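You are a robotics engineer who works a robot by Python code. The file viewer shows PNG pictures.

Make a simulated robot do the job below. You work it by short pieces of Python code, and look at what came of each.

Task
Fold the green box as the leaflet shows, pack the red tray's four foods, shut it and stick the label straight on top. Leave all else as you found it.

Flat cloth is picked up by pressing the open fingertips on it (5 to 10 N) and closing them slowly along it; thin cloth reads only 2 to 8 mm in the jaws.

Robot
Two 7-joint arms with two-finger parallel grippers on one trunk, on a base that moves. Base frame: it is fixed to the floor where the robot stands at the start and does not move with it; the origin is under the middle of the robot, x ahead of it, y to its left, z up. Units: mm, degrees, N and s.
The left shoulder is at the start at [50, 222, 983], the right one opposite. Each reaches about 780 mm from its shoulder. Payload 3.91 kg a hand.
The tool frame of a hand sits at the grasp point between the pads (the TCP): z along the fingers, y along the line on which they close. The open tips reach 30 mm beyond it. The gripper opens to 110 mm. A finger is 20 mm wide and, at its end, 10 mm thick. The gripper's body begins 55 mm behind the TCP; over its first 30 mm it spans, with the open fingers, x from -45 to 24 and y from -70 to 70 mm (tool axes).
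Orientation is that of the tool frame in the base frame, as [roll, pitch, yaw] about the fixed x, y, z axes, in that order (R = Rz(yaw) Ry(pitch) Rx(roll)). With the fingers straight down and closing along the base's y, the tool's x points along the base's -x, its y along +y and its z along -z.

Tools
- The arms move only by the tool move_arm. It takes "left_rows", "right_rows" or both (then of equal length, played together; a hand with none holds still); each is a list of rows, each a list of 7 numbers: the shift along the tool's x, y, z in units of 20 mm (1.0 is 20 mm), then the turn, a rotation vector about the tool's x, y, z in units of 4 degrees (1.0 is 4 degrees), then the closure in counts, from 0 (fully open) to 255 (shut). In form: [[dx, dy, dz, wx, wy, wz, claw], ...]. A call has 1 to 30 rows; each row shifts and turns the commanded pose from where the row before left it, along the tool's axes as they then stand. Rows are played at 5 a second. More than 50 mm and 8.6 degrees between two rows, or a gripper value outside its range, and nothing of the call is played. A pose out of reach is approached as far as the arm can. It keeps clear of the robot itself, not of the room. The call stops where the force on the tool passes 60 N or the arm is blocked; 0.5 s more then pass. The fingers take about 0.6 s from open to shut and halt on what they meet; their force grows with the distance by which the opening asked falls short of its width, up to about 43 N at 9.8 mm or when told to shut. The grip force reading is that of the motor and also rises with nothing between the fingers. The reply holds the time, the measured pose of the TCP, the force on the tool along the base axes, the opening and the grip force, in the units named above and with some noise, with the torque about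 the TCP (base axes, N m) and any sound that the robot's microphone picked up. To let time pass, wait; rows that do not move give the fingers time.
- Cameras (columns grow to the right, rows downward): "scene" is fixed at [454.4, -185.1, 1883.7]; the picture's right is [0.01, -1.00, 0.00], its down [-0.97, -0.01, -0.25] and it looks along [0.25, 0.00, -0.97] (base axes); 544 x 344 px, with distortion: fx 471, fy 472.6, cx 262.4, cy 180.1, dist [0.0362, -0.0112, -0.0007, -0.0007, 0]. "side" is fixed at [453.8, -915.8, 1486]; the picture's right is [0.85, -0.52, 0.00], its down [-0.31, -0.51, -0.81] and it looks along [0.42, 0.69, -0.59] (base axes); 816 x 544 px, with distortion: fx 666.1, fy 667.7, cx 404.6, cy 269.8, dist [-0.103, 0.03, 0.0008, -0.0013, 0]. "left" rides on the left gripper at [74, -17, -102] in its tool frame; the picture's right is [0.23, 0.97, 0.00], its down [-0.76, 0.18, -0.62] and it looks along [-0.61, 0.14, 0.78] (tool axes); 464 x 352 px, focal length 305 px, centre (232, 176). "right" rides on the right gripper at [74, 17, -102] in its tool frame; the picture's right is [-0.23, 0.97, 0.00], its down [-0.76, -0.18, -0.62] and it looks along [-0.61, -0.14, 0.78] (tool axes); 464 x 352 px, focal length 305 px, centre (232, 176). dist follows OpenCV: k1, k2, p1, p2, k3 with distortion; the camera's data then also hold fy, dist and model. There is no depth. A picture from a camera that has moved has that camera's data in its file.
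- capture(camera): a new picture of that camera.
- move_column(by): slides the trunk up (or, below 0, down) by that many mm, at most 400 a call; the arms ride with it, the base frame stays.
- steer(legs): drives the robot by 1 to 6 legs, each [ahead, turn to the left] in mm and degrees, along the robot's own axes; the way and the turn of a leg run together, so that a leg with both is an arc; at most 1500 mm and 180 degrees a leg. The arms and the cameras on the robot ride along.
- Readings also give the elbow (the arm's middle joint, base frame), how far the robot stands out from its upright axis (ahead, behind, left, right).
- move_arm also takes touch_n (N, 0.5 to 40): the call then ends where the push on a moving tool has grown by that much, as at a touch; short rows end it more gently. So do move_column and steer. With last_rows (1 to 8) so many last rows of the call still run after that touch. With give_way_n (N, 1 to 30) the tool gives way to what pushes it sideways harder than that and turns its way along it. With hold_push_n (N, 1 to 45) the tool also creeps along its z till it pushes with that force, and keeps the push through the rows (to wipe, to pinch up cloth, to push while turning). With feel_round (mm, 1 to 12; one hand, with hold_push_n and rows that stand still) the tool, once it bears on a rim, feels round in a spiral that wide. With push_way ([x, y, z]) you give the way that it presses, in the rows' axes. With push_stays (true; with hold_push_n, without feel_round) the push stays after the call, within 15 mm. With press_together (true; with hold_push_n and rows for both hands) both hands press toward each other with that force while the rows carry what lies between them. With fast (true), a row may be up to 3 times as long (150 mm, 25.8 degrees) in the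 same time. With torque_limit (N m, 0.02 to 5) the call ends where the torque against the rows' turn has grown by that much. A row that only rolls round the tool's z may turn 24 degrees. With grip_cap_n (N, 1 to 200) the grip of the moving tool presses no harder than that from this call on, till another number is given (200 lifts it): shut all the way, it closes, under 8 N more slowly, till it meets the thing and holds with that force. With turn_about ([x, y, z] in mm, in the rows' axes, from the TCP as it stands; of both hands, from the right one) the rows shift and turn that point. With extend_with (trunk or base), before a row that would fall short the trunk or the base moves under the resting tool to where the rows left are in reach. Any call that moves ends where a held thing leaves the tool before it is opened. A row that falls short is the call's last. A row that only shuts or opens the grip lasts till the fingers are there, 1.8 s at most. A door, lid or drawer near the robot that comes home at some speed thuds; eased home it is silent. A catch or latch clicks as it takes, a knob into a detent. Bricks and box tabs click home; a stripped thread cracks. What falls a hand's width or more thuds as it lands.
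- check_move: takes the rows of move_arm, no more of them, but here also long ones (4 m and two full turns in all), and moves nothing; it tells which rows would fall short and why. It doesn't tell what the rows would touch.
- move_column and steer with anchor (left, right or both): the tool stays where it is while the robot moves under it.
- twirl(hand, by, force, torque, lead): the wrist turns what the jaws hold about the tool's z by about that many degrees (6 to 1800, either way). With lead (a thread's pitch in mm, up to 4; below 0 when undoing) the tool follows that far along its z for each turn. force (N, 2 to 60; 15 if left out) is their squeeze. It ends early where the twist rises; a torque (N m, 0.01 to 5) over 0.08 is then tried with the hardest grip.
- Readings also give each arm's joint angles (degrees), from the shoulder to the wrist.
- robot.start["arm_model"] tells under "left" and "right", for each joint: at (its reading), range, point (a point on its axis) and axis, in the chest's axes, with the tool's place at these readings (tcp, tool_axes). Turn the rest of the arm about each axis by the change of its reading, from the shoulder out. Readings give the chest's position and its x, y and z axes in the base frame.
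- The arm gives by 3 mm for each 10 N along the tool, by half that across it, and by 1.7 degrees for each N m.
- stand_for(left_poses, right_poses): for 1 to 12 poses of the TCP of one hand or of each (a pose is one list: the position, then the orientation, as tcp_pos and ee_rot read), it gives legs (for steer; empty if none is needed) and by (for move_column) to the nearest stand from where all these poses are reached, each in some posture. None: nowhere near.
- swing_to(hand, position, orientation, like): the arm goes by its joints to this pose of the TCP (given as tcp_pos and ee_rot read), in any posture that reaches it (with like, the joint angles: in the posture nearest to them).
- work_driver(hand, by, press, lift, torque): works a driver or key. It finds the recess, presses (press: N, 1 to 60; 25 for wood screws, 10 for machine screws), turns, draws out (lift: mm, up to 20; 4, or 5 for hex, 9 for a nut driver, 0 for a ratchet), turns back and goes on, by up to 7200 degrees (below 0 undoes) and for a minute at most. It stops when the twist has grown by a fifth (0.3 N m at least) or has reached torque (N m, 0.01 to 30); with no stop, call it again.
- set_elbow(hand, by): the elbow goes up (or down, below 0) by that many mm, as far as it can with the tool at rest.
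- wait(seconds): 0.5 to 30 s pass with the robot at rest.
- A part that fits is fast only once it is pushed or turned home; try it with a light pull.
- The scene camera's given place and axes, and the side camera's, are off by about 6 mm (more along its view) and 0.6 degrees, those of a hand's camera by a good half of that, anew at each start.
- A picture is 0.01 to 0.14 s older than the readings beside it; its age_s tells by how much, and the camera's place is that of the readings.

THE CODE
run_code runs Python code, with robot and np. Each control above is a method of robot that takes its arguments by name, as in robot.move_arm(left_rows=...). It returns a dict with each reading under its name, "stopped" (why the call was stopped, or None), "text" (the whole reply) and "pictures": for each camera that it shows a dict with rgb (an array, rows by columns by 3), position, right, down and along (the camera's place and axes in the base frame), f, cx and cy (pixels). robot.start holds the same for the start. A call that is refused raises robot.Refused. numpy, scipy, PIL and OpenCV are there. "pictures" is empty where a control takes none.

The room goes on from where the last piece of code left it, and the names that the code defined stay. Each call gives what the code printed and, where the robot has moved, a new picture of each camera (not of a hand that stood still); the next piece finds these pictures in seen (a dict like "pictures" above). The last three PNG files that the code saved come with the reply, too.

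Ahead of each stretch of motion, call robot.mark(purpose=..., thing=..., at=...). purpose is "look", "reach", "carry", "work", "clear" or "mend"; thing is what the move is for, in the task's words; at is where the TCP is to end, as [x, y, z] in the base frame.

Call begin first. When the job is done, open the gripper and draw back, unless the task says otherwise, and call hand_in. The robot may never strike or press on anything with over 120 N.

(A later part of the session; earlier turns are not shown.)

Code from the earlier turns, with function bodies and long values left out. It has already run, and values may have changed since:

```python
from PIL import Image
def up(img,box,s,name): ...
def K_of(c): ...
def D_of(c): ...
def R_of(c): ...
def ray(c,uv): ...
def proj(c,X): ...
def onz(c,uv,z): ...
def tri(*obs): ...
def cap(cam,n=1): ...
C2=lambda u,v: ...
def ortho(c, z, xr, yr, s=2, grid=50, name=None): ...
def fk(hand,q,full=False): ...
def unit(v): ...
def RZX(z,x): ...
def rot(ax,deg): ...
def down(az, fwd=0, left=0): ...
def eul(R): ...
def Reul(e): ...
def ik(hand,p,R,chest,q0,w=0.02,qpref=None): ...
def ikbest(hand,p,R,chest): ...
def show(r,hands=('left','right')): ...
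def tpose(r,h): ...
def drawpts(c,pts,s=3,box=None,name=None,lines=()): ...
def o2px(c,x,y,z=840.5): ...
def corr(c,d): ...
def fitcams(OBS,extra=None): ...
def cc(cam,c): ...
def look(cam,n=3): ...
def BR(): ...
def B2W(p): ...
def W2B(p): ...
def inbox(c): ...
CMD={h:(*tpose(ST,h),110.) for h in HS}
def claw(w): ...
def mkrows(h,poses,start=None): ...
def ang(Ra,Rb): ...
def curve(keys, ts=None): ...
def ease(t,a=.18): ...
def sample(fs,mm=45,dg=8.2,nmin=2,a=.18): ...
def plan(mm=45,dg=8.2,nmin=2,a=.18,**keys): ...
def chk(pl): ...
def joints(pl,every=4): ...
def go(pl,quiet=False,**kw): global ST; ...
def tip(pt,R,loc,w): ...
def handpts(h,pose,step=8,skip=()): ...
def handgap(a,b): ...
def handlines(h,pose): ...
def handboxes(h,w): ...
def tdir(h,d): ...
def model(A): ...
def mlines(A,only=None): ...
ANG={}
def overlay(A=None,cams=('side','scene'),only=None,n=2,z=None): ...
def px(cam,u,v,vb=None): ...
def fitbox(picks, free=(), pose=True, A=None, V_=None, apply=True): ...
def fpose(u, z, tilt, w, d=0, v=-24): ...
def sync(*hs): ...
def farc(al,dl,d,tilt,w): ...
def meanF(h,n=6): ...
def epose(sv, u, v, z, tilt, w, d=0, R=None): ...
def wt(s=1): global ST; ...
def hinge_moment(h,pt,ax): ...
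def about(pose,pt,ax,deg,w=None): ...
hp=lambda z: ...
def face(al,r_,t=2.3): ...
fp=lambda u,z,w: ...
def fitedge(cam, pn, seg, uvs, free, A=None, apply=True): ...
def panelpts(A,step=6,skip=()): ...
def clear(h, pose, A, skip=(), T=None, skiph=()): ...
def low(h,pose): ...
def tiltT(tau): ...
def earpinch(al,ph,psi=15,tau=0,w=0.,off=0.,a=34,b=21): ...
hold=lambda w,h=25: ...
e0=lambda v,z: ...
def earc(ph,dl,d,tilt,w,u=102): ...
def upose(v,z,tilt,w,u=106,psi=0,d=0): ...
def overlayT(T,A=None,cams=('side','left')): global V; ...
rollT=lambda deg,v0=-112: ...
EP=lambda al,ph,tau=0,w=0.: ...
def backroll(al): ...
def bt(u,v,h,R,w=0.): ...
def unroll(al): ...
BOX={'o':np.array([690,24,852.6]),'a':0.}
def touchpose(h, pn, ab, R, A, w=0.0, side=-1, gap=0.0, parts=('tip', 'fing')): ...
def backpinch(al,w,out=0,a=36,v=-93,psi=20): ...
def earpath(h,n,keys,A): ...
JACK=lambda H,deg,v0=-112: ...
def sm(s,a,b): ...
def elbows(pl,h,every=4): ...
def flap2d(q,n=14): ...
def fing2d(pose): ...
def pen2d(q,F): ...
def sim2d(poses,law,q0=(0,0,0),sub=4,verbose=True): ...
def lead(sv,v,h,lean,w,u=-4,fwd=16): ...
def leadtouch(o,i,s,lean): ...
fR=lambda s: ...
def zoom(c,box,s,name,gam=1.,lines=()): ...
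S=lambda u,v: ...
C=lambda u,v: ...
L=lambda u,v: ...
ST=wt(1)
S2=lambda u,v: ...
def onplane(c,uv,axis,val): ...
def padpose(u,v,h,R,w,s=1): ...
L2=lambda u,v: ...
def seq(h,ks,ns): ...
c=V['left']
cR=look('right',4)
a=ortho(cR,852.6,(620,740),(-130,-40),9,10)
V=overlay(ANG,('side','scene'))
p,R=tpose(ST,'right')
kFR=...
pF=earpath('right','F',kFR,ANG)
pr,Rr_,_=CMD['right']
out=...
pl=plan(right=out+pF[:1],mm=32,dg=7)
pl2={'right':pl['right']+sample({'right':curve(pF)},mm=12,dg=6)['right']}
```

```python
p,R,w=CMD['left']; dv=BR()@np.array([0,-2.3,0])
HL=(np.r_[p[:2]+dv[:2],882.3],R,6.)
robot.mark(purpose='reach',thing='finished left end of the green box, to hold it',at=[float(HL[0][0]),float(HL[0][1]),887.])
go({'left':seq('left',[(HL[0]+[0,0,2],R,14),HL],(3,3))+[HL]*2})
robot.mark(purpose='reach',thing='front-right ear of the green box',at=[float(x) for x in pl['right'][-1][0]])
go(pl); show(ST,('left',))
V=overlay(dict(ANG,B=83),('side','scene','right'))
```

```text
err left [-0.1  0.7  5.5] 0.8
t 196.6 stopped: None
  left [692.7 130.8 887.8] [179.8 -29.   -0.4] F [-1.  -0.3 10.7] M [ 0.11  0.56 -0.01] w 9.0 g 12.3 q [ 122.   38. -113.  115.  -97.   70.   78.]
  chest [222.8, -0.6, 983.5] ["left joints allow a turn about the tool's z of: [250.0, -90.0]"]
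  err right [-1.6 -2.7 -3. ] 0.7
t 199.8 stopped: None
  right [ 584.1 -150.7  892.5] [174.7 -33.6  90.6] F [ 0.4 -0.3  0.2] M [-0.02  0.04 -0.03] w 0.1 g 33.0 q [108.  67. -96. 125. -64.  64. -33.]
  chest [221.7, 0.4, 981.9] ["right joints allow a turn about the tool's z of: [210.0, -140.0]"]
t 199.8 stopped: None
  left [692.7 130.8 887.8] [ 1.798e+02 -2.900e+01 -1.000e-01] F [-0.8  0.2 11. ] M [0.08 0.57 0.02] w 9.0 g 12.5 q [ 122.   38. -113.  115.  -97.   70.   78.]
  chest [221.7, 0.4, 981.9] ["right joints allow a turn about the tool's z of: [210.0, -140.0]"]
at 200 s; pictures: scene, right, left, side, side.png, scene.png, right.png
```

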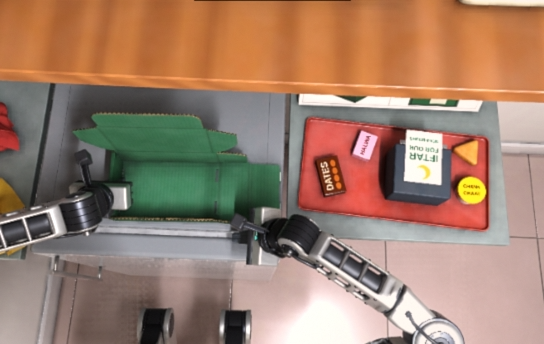

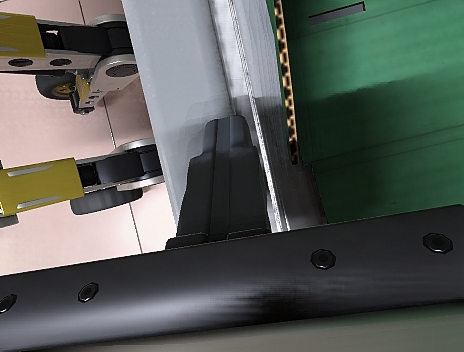

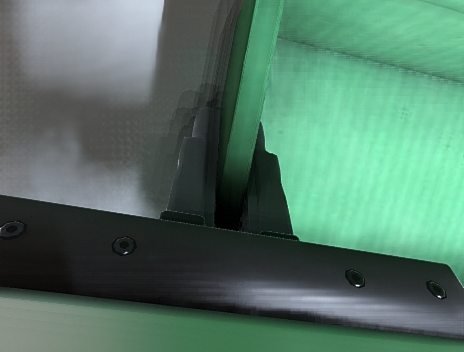

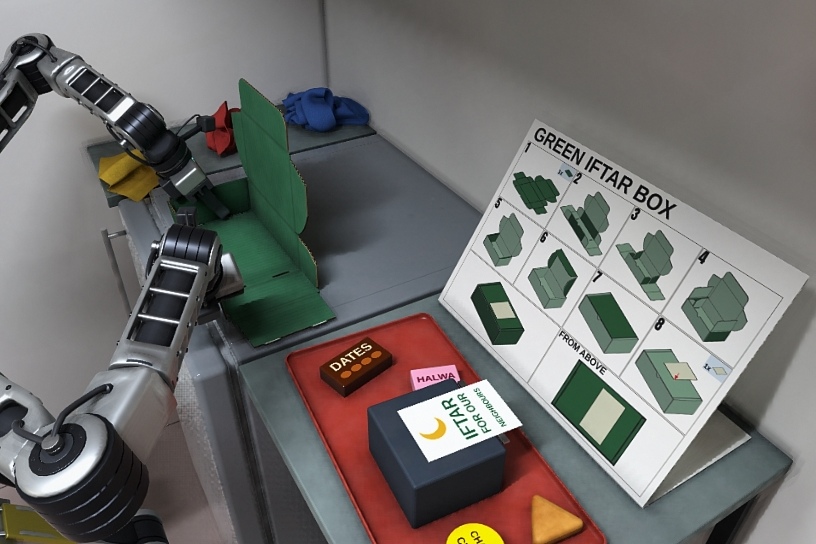

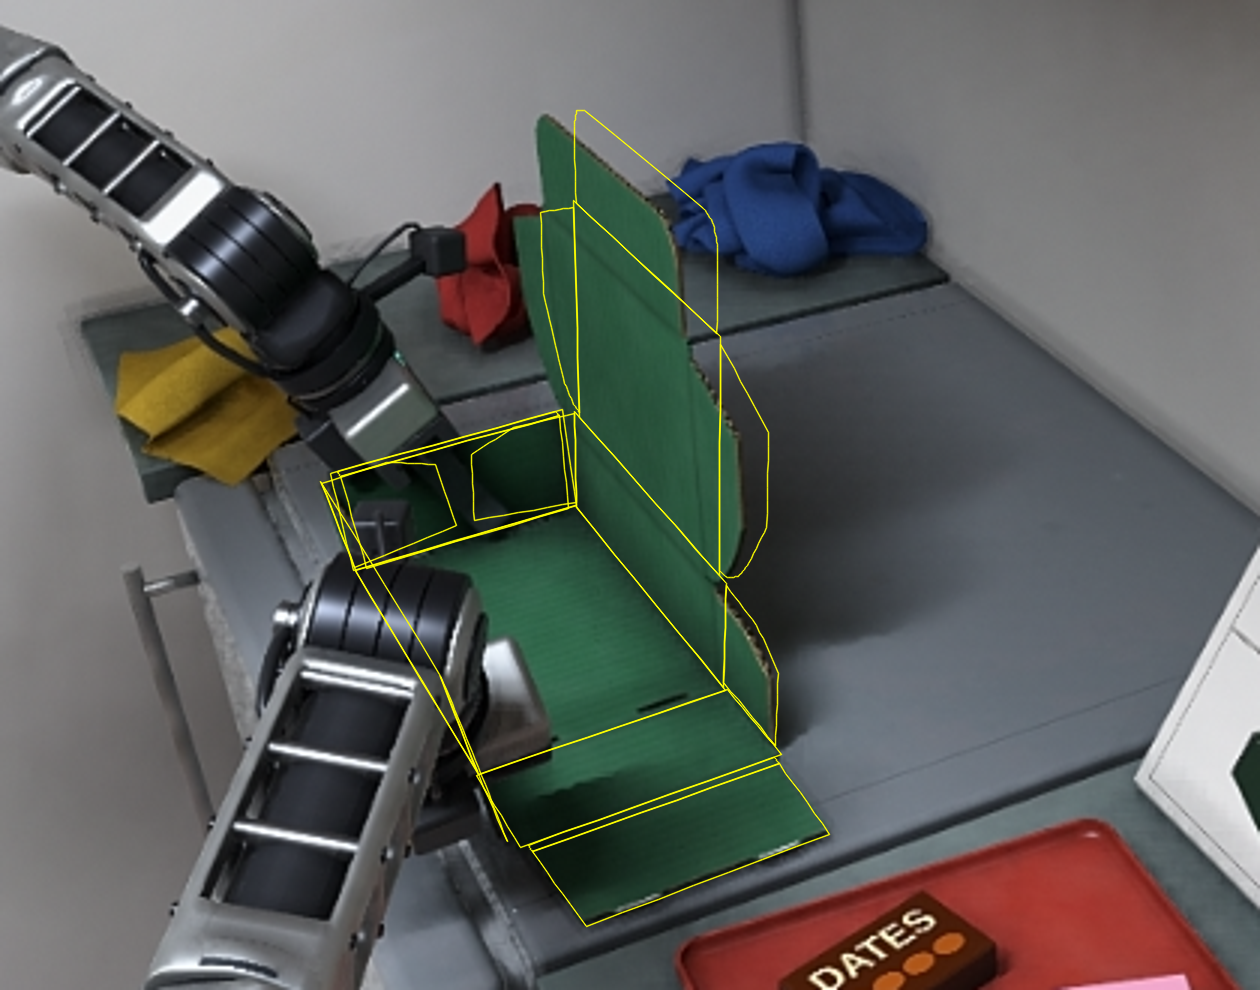

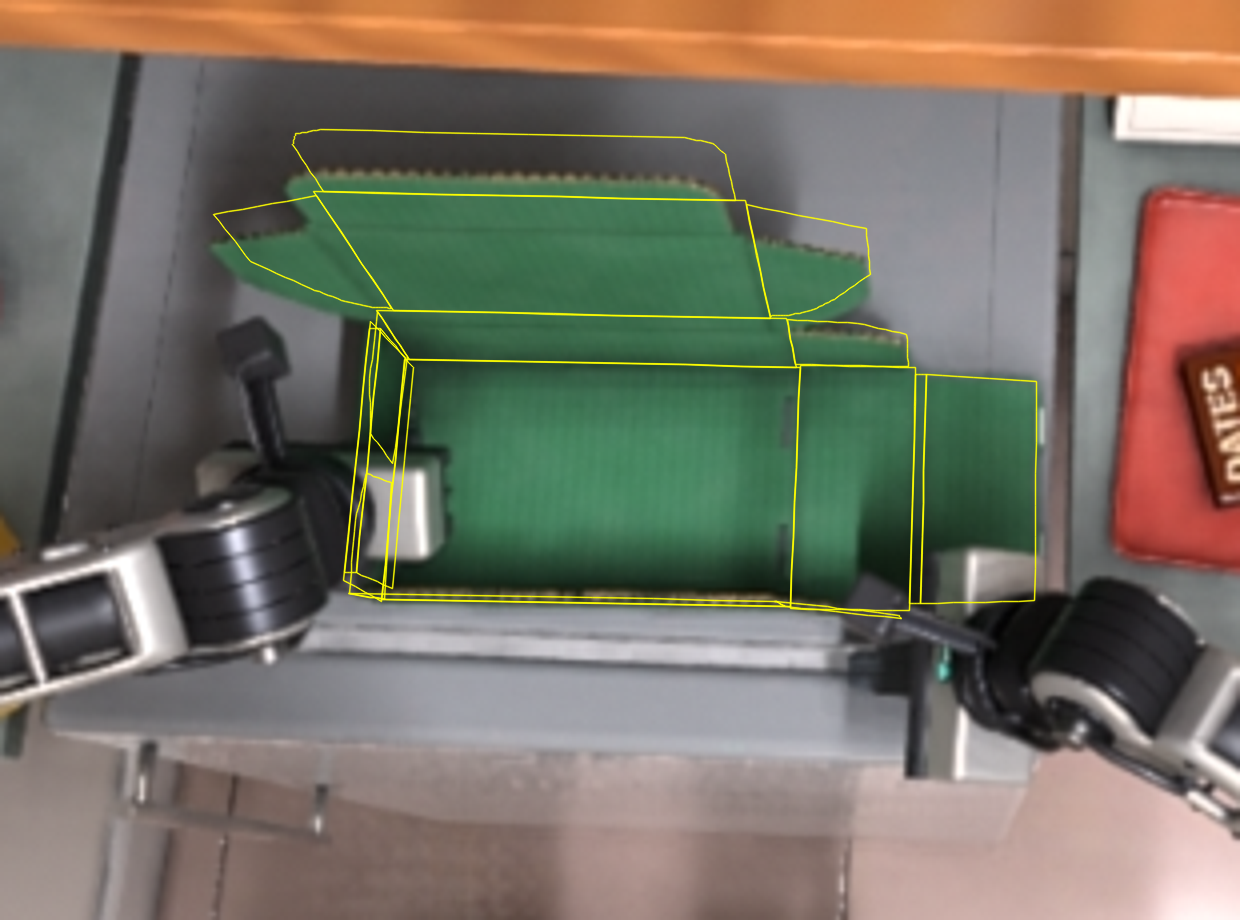

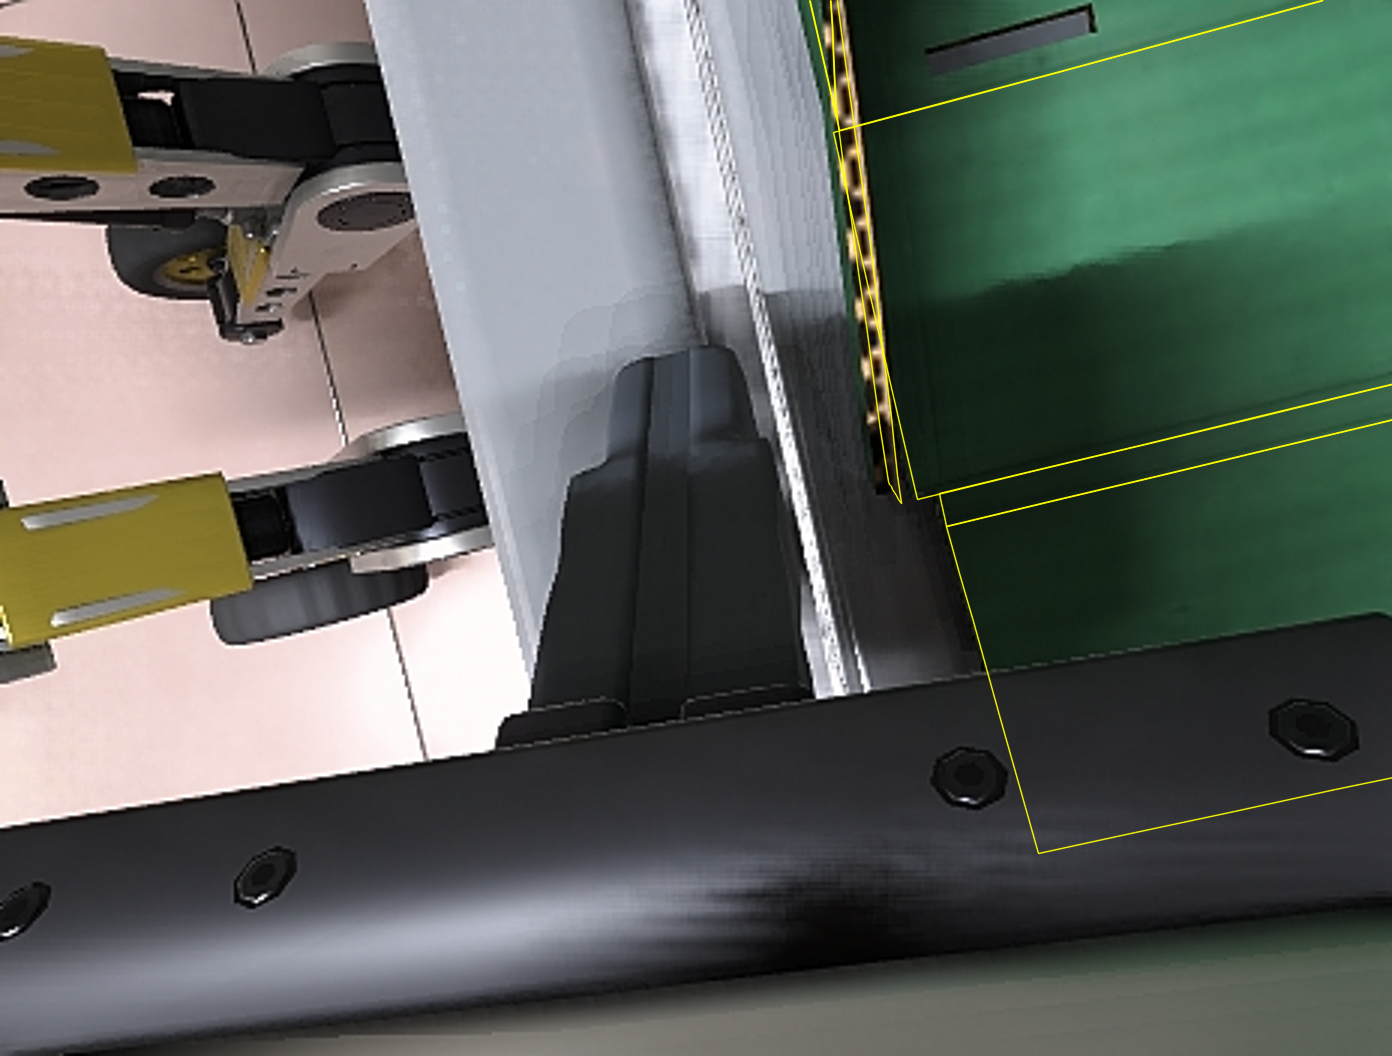

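```python
sync('right'); ANG.update(B=87.8,F=84,oR=1)
kFR=[(25,22,47,85,5,32,0,85),(55,22,48,77,5,30,0,85),(85,22,48,66,4,26,0,84),(112,22,49,56,4,20,0,84),(136,22,50,47,3,14,0,84),(158,22,51,40,2,10,0,84)]
pF=earpath('right','F',kFR,ANG)
for k,p_ in zip(kFR,pF): print(k[0],W2B(p_[0]+p_[1][:,2]*30).round(),clear('right',p_,dict(ANG,eFR=k[0],F=k[-1]),skip=('eFR',)),low('right',p_),round(handgap(CMD['left'],p_)))
pl=plan(right=pF,mm=12,dg=6); print(len(pl['right']))
```

```text
25 [ -65. -159.   22.] [(16.0, 'oR', 'tip'), (18.8, 'sR', 'tip'), (22.1, 'iR', 'tip')] (19.4, 'tip') 210
55 [ -40. -149.   25.] [(18.4, 'oR', 'tip'), (25.5, 'sR', 'tip'), (29.9, 'iR', 'tip')] (21.8, 'tip') 196
85 [ -25. -128.   27.] [(21.0, 'oR', 'tip'), (30.1, 'base', 'tip'), (33.8, 'fR', 'cam')] (23.9, 'tip') 175
112 [ -20. -106.   27.] [(17.2, 'lid', 'cam'), (18.9, 'fR', 'cam'), (19.9, 'tuck', 'cam')] (25.3, 'tip') 152
136 [-27. -83.  27.] [(12.9, 'lid', 'cam'), (15.4, 'tuck', 'cam'), (23.3, 'base', 'tip')] (25.7, 'tip') 119
158 [-35. -69.  26.] [(13.5, 'lid', 'cam'), (16.1, 'tuck', 'cam'), (19.4, 'F', 'fing')] (25.8, 'tip') 97
27
at 200 s; pictures: none, as the robot has not moved
```

```python
robot.mark(purpose='work',thing='front-right ear of the green box: fold in',at=[float(x) for x in pl['right'][-1][0]])
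go(pl); ST=wt(1.2); show(ST)
ANG.update(eFR=158)
V=overlay(ANG,('side','scene','right'))
```

```text
err right [ 2.5 -1.1 -0.5] 0.3
t 205.5 stopped: None
  right [658.6 -54.1 907.3] [-173.6   -7.7   39.5] F [ 0.7  0.1 -0.8] M [ 0.03 -0.03  0.03] w 0.1 g 33.3 q [ 118.   27. -105.   97.  -63.   76.   25.]
  chest [221.8, 0.4, 981.5] ["right joints allow a turn about the tool's z of: [170.0, -200.0]"]
t 206.7 stopped: None
  left [692.9 130.8 887.8] [179.8 -29.1  -0.3] F [-0.1  0.5 11. ] M [ 0.03  0.75 -0.11] w 9.0 g 11.8 q [ 122.   38. -113.  115.  -97.   70.   78.]
  right [658.7 -54.2 907.4] [-173.6   -7.8   39.6] F [ 1.4 -0.1  0. ] M [ 0.   -0.03  0.  ] w 0.1 g 33.5 q [ 118.   27. -105.   97.  -63.   76.   25.]
  chest [221.8, 0.4, 981.5] []
at 207 s; pictures: scene, right, side, side.png, scene.png, right.png
```

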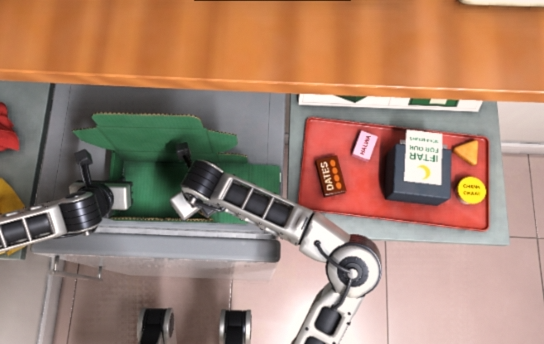

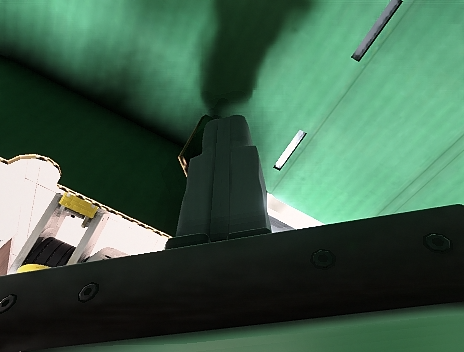

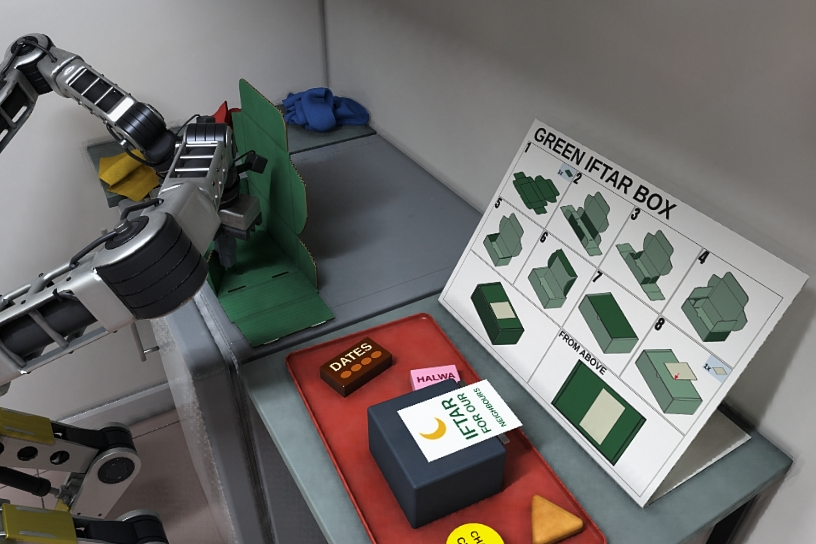

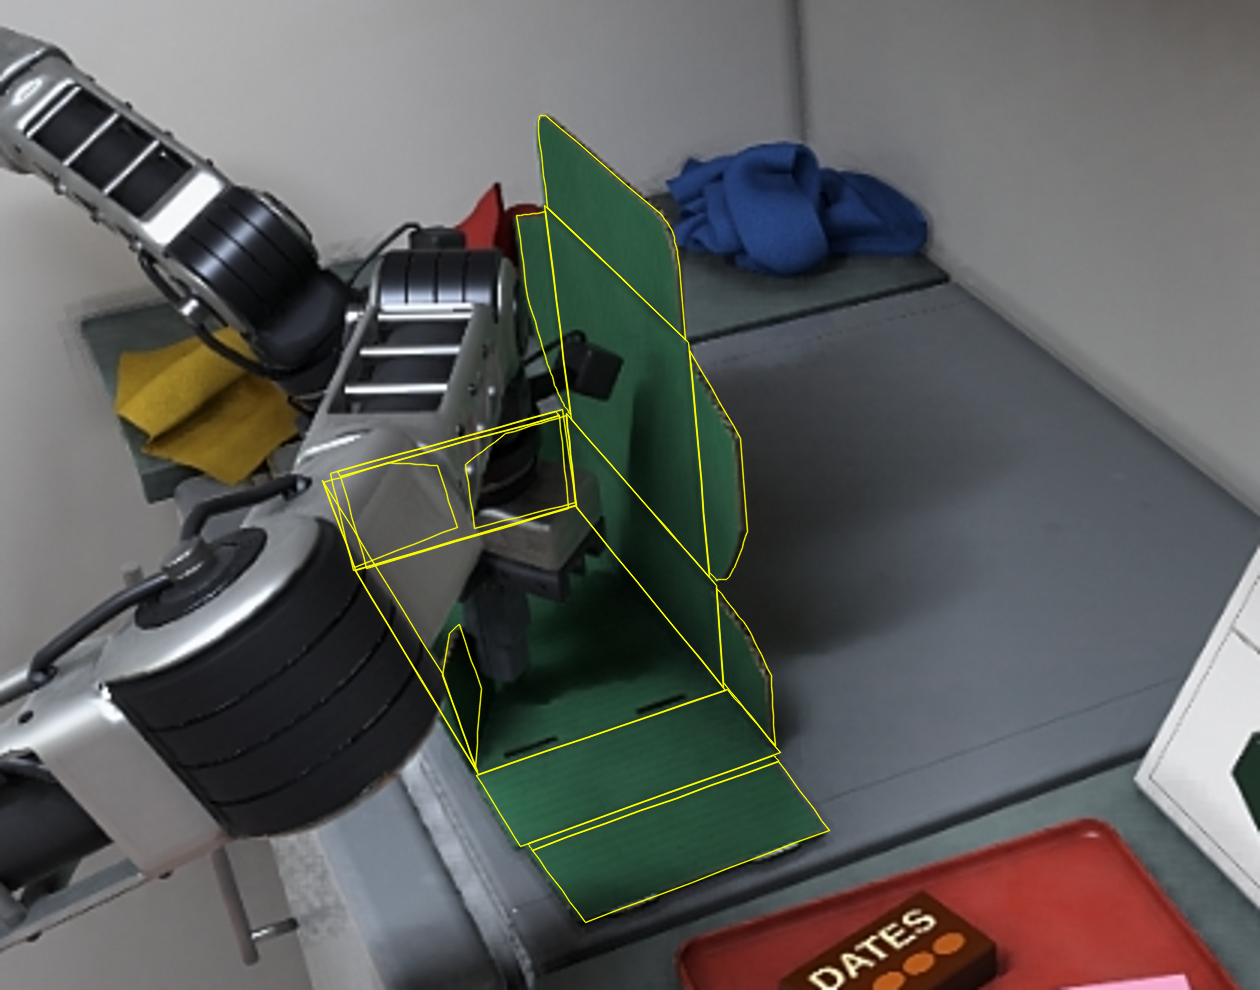

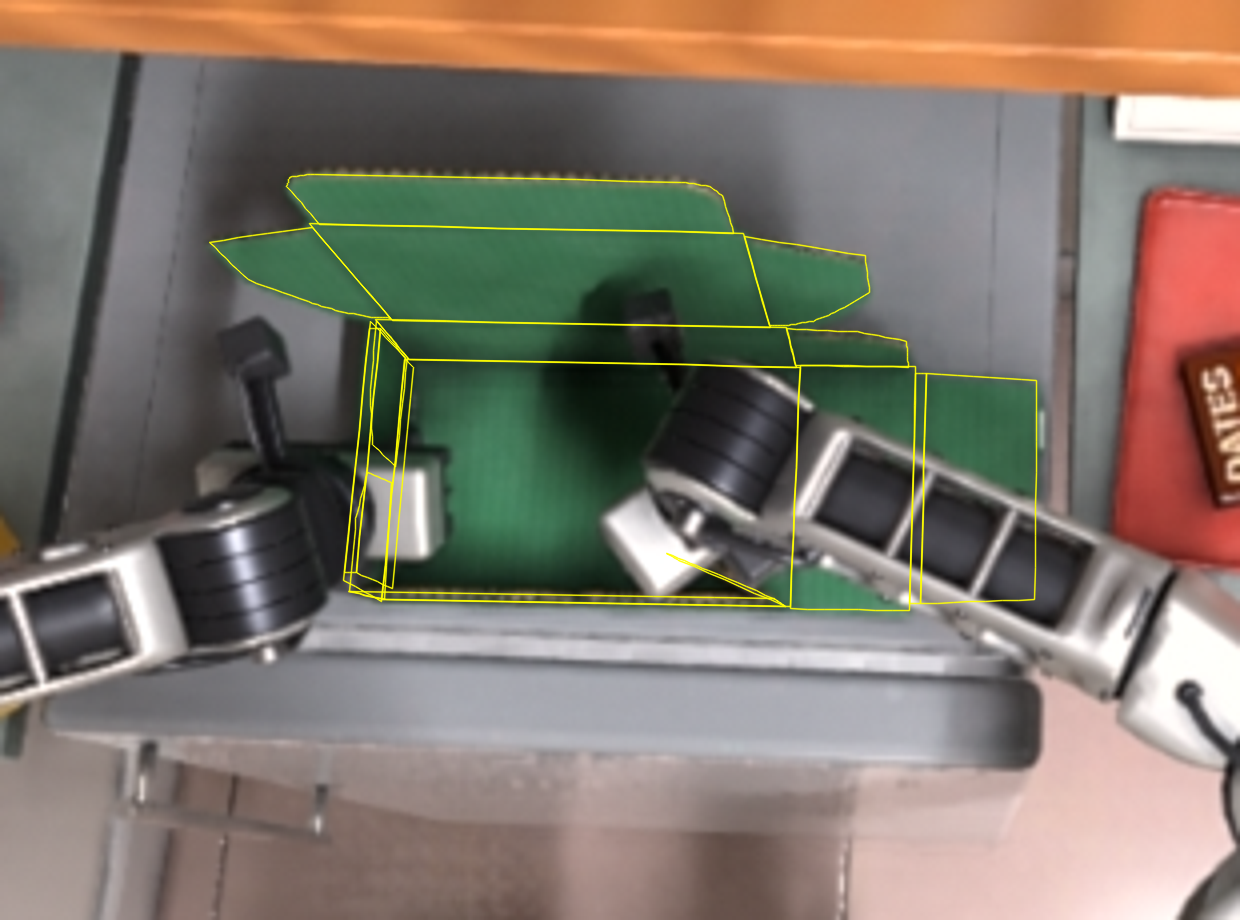

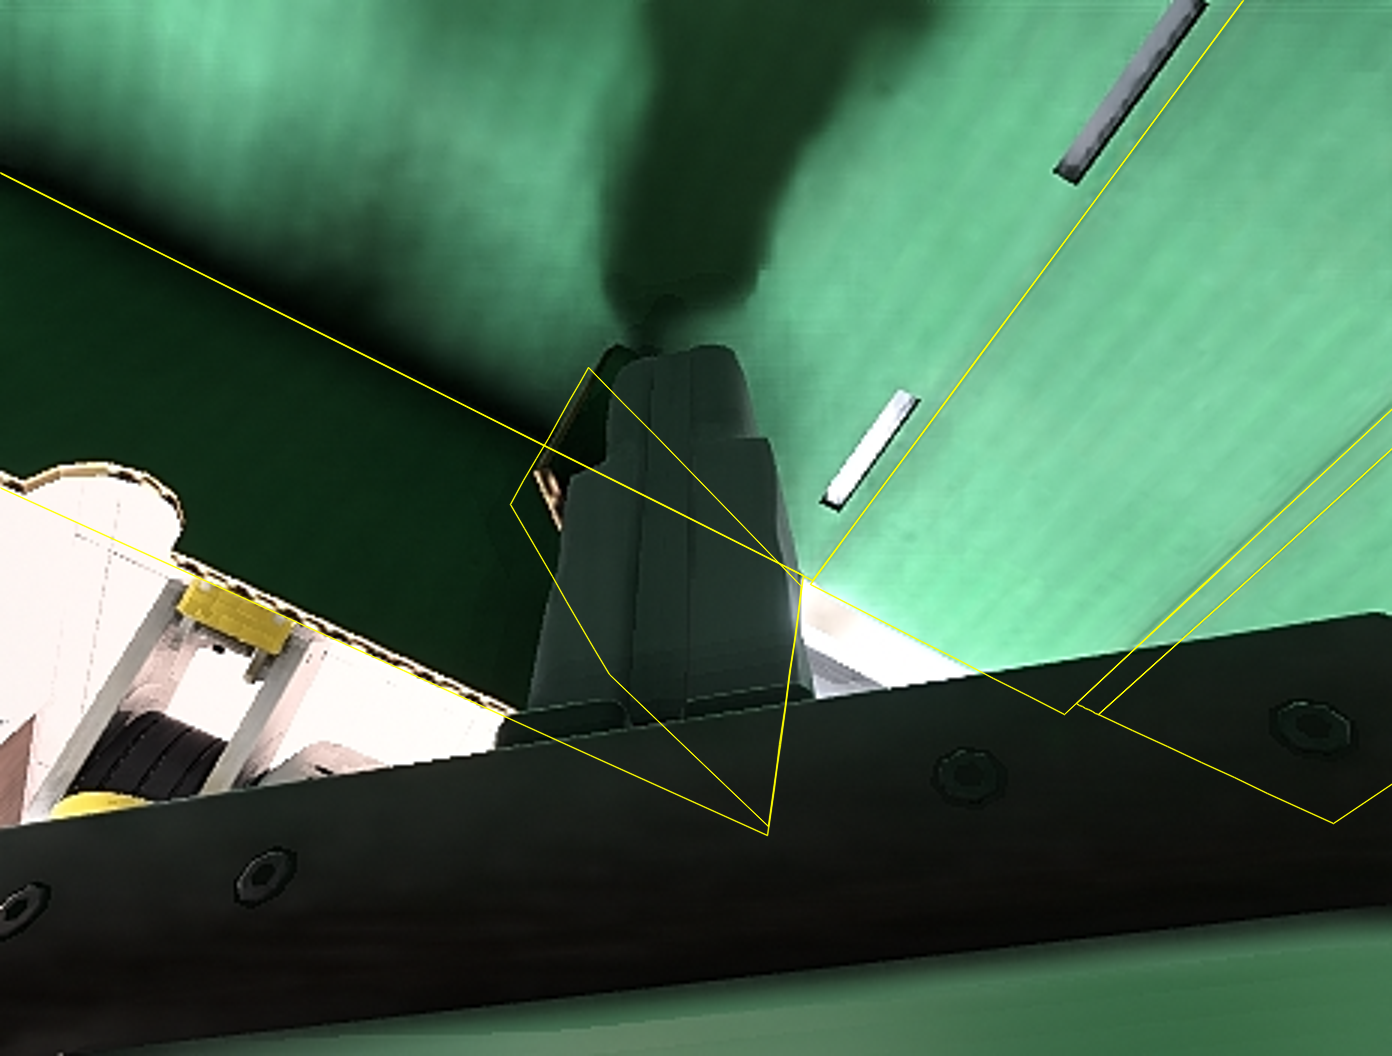

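```python
kb=[(136,22,50,45,4,15,0,84),(112,22,49,45,6,24,0,84),(84,22,48,38,8,35,5,84)]
p1=earpath('right','F',kb,ANG)
kBR=[(0,28,46,0,4,54,9,0),(30,30,46,0,7,52,0,0),(58,34,45,5,14,46,0,0),(86,38,44,15,21,38,0,0),(112,40,45,28,26,29,0,0),(136,40,48,40,29,21,0,0),(157,40,50,50,31,15,0,0)]
pB=earpath('right','B',kBR,ANG)
tr=[bt(8,-168,34,down(22,7,46)),bt(58,-196,34,down(6,5,53)),bt(90,-188,31,down(0,4,54))]
plA=plan(right=p1+tr+pB[:1],mm=22,dg=6.5)
A=dict(ANG,eFR=84)
for p_ in plA['right']: print(W2B(p_[0]+p_[1][:,2]*30).round(),clear('right',p_,A,skip=('eFR',)),low('right',p_))
for k,p_ in zip(kBR,pB): print(k[0],W2B(p_[0]+p_[1][:,2]*30).round(),clear('right',p_,dict(A,eBR=k[0]),skip=('eBR',)),low('right',p_),round(handgap(CMD['left'],p_)))
pl2={'right':plA['right']+sample({'right':curve(pB)},mm=12,dg=6)['right']}; chk(pl2); elbows(pl2,'right')
```

```text
[-34. -70.  26.] [(13.4, 'lid', 'cam'), (16.1, 'tuck', 'cam'), (19.9, 'F', 'fing')] (25.8, 'tip')
[-33. -72.  26.] [(13.1, 'lid', 'cam'), (16.0, 'tuck', 'cam'), (21.3, 'F', 'fing')] (25.8, 'tip')
[-30. -76.  26.] [(13.3, 'lid', 'cam'), (16.1, 'tuck', 'cam'), (23.3, 'base', 'tip')] (25.7, 'tip')
[-27. -82.  26.] [(13.1, 'lid', 'cam'), (16.1, 'tuck', 'cam'), (23.0, 'base', 'tip')] (25.5, 'tip')
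[-24. -90.  27.] [(12.6, 'lid', 'cam'), (15.9, 'tuck', 'cam'), (16.3, 'fR', 'cam')] (25.1, 'tip')
[-21. -99.  27.] [(12.1, 'fR', 'cam'), (12.4, 'lid', 'cam'), (21.9, 'base', 'tip')] (24.5, 'tip')
[ -21. -107.   27.] [(12.3, 'fR', 'cam'), (21.2, 'oR', 'tip'), (22.5, 'base', 'tip')] (23.8, 'tip')
[ -22. -116.   27.] [(13.8, 'fR', 'cam'), (19.9, 'oR', 'tip'), (24.5, 'base', 'tip')] (22.7, 'tip')
[ -24. -124.   26.] [(16.4, 'fR', 'cam'), (18.8, 'oR', 'tip'), (27.0, 'base', 'tip')] (21.6, 'tip')
[ -25. -131.   26.] [(17.9, 'oR', 'tip'), (27.3, 'fR', 'cam'), (30.6, 'base', 'tip')] (21.0, 'tip')
[ -25. -138.   27.] [(18.2, 'oR', 'tip'), (33.1, 'sR', 'tip'), (35.5, 'base', 'tip')] (21.4, 'tip')
[ -21. -145.   29.] [(19.1, 'oR', 'tip'), (28.7, 'sR', 'tip'), (33.3, 'iR', 'tip')] (22.3, 'tip')
[ -14. -151.   30.] [(20.3, 'oR', 'tip'), (25.7, 'sR', 'tip'), (29.7, 'iR', 'tip')] (23.7, 'tip')
[  -6. -158.   32.] [(21.5, 'oR', 'tip'), (23.9, 'sR', 'tip'), (27.0, 'iR', 'tip')] (25.1, 'tip')
[   2. -164.   33.] [(22.6, 'oR', 'tip'), (23.3, 'sR', 'tip'), (25.2, 'iR', 'tip')] (26.2, 'tip')
[  10. -170.   34.] [(23.2, 'oR', 'tip'), (23.2, 'sR', 'tip'), (23.8, 'iR', 'tip')] (26.9, 'tip')
[  19. -177.   35.] [(23.5, 'iR', 'tip'), (23.5, 'sR', 'tip'), (24.5, 'oR', 'tip')] (27.3, 'tip')
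[  28. -185.   35.] [(23.7, 'iR', 'tip'), (25.1, 'sR', 'tip'), (27.5, 'oR', 'tip')] (27.5, 'tip')
[  39. -192.   35.] [(23.5, 'iR', 'tip'), (26.2, 'eBR', 'tip'), (27.5, 'sR', 'tip')] (27.6, 'tip')
[  51. -196.   34.] [(18.3, 'eBR', 'tip'), (23.5, 'iR', 'tip'), (29.2, 'sR', 'tip')] (27.5, 'tip')
[  68. -195.   33.] [(13.7, 'eBR', 'tip'), (23.0, 'iR', 'tip'), (28.2, 'sR', 'tip')] (27.0, 'tip')
[  89. -189.   31.] [(9.9, 'eBR', 'tip'), (25.1, 'iR', 'tip'), (26.9, 'sR', 'tip')] (25.5, 'tip')
[  92. -180.   30.] [(8.9, 'eBR', 'tip'), (24.2, 'oR', 'tip'), (25.3, 'iR', 'tip')] (23.7, 'tip')
[  93. -168.   28.] [(8.8, 'eBR', 'tip'), (22.7, 'oR', 'tip'), (25.6, 'sR', 'tip')] (22.3, 'tip')
[  94. -159.   27.] [(8.4, 'eBR', 'fing'), (22.3, 'oR', 'tip'), (28.1, 'sR', 'tip')] (21.5, 'tip')
[  94. -156.   27.] [(7.9, 'eBR', 'fing'), (22.1, 'oR', 'tip'), (29.3, 'sR', 'tip')] (21.2, 'tip')
0 [  94. -156.   27.] [(22.1, 'oR', 'tip'), (29.3, 'sR', 'tip'), (31.9, 'iR', 'fing')] (21.2, 'tip') 236
30 [  60. -157.   30.] [(21.0, 'oR', 'tip'), (25.8, 'sR', 'tip'), (29.4, 'iR', 'tip')] (24.3, 'tip') 225
58 [  40. -146.   35.] [(25.2, 'oR', 'tip'), (35.4, 'sR', 'tip'), (37.0, 'B', 'tip')] (28.4, 'tip') 209
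86 [  27. -124.   40.] [(18.2, 'eFR', 'fing'), (29.8, 'oR', 'tip'), (36.0, 'base', 'tip')] (32.7, 'tip') 186
112 [  24. -106.   42.] [(11.0, 'eFR', 'fing'), (20.4, 'fR', 'cam'), (33.6, 'oR', 'tip')] (36.2, 'tip') 160
136 [ 28. -84.  42.] [(19.3, 'lid', 'cam'), (20.1, 'fR', 'cam'), (20.8, 'tuck', 'cam')] (38.2, 'tip') 124
157 [ 39. -69.  41.] [(19.7, 'B', 'tip'), (20.7, 'tuck', 'cam'), (21.0, 'lid', 'cam')] (36.4, 'tip') 101
56 rows: every row is in reach
right 0 elbow [ 514. -342. 1106.] wrist [ 650.  -88. 1095.] [ 118.   28. -105.   97.  -63.   76.   25.] 0.0
right 4 elbow [ 500. -382. 1088.] wrist [ 650. -135. 1088.] [ 116.   36. -103.  101.  -65.   71.   17.] 0.0
right 8 elbow [ 460. -442. 1053.] wrist [ 640. -216. 1065.] [ 112.   51. -102.  108.  -63.   61.   13.] 0.0
right 12 elbow [ 436. -466. 1031.] wrist [ 650. -273. 1048.] [ 108.   59. -100.  105.  -55.   59.   11.] 0.0
right 16 elbow [ 439. -466. 1018.] wrist [ 687. -318. 1033.] [103.  59. -99.  94. -44.  61.  10.] 0.0
right 20 elbow [ 471. -442. 1010.] wrist [ 744. -349. 1017.] [ 99.  51. -98.  75. -35.  68.  11.] 0.0
right 24 elbow [ 500. -412. 1009.] wrist [ 772. -314. 1009.] [ 98.  43. -98.  68. -33.  67.  14.] 0.0
right 28 elbow [ 485. -428. 1013.] wrist [ 749. -310. 1012.] [ 99.  47. -99.  76. -35.  63.  18.] 0.0
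right 32 elbow [ 454. -453. 1031.] wrist [ 689. -286. 1032.] [ 107.   55. -103.   95.  -48.   51.   29.] 0.0
right 36 elbow [ 449. -450. 1055.] wrist [ 650. -244. 1049.] [ 114.   54. -108.  106.  -64.   45.   39.] 0.0
right 40 elbow [ 455. -436. 1078.] wrist [ 629. -207. 1061.] [ 120.   50. -111.  111.  -76.   45.   45.] 0.0
right 44 elbow [ 467. -415. 1098.] wrist [ 618. -171. 1069.] [ 123.   44. -113.  112.  -84.   48.   45.] 0.0
right 48 elbow [ 481. -385. 1117.] wrist [ 614. -133. 1074.] [ 125.   37. -114.  111.  -88.   51.   42.] 0.0
right 52 elbow [ 492. -358. 1129.] wrist [ 617. -103. 1076.] [ 126.   31. -114.  108.  -90.   54.   36.] 0.0
right 55 elbow [ 495. -351. 1132.] wrist [ 618.  -96. 1076.] [ 126.   29. -115.  107.  -90.   55.   34.] 0.0
at 207 s; pictures: scene, side
```

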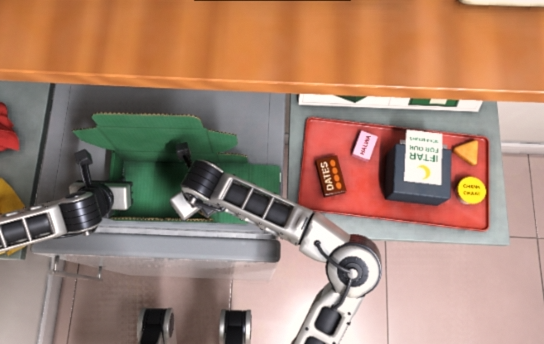

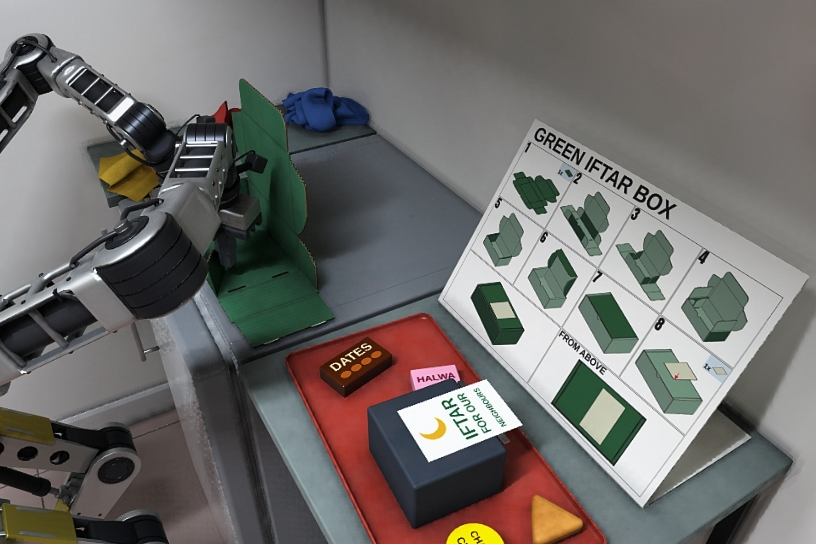

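```python
robot.mark(purpose='reach',thing='back-right ear of the green box',at=[float(x) for x in plA['right'][-1][0]])
go(plA,quiet=True); show(ST)
V0=look('scene',1)
if not ST['stopped'] and np.linalg.norm(ST['right_wrist_force'])<3:
    pl=plan(right=pB[1:],mm=12,dg=6)
    robot.mark(purpose='work',thing='back-right ear of the green box: fold in',at=[float(x) for x in pl['right'][-1][0]])
    go(pl); ST=wt(1.2); show(ST)
ANG.update(eFR=84,eBR=156)
V=overlay(ANG,('side','scene','right'))
```

```text
t 212.3 stopped: None
  left [692.9 130.9 887.7] [179.9 -29.   -0.2] F [-0.5 -0.2  9.5] M [0.09 0.3  0.16] w 9.0 g 11.4 q [ 122.   38. -113.  115.  -97.   70.   78.]
  right [ 784.6 -157.   897.9] [-126.2   -2.3   -2.9] F [-0.1  0.6  0.5] M [-0.01  0.03  0.  ] w 0.1 g 33.1 q [ 97.  43. -96.  68. -35.  67.  15.]
  chest [222.3, -1.2, 983.8] ["right joints allow a turn about the tool's z of: [180.0, -200.0]"]
  err right [1.8 0.2 1.1] 0.3
t 218.7 stopped: None
  right [717.5 -53.4 919.7] [165.3 -31.2  50.5] F [-1.2 -1.2 -0.7] M [ 0.01  0.   -0.03] w 0.1 g 33.1 q [ 126.   29. -115.  107.  -90.   54.   34.]
  chest [222.3, -1.2, 983.5] ["right joints allow a turn about the tool's z of: [150.0, -200.0]"]
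t 219.9 stopped: None
  left [692.7 131.  887.7] [ 1.798e+02 -2.900e+01  1.000e-01] F [-0.6  0.6 10.5] M [0.06 0.34 0.21] w 9.0 g 11.6 q [ 122.   38. -113.  115.  -97.   70.   78.]
  right [717.5 -53.5 919.8] [165.4 -31.2  50.4] F [-0.3  0.   0.1] M [ 0.02  0.02 -0.02] w 0.1 g 33.4 q [ 126.   29. -115.  107.  -90.   54.   34.]
  chest [222.3, -1.2, 983.5] []
at 220 s; pictures: scene, right, side, side.png, scene.png, right.png
```

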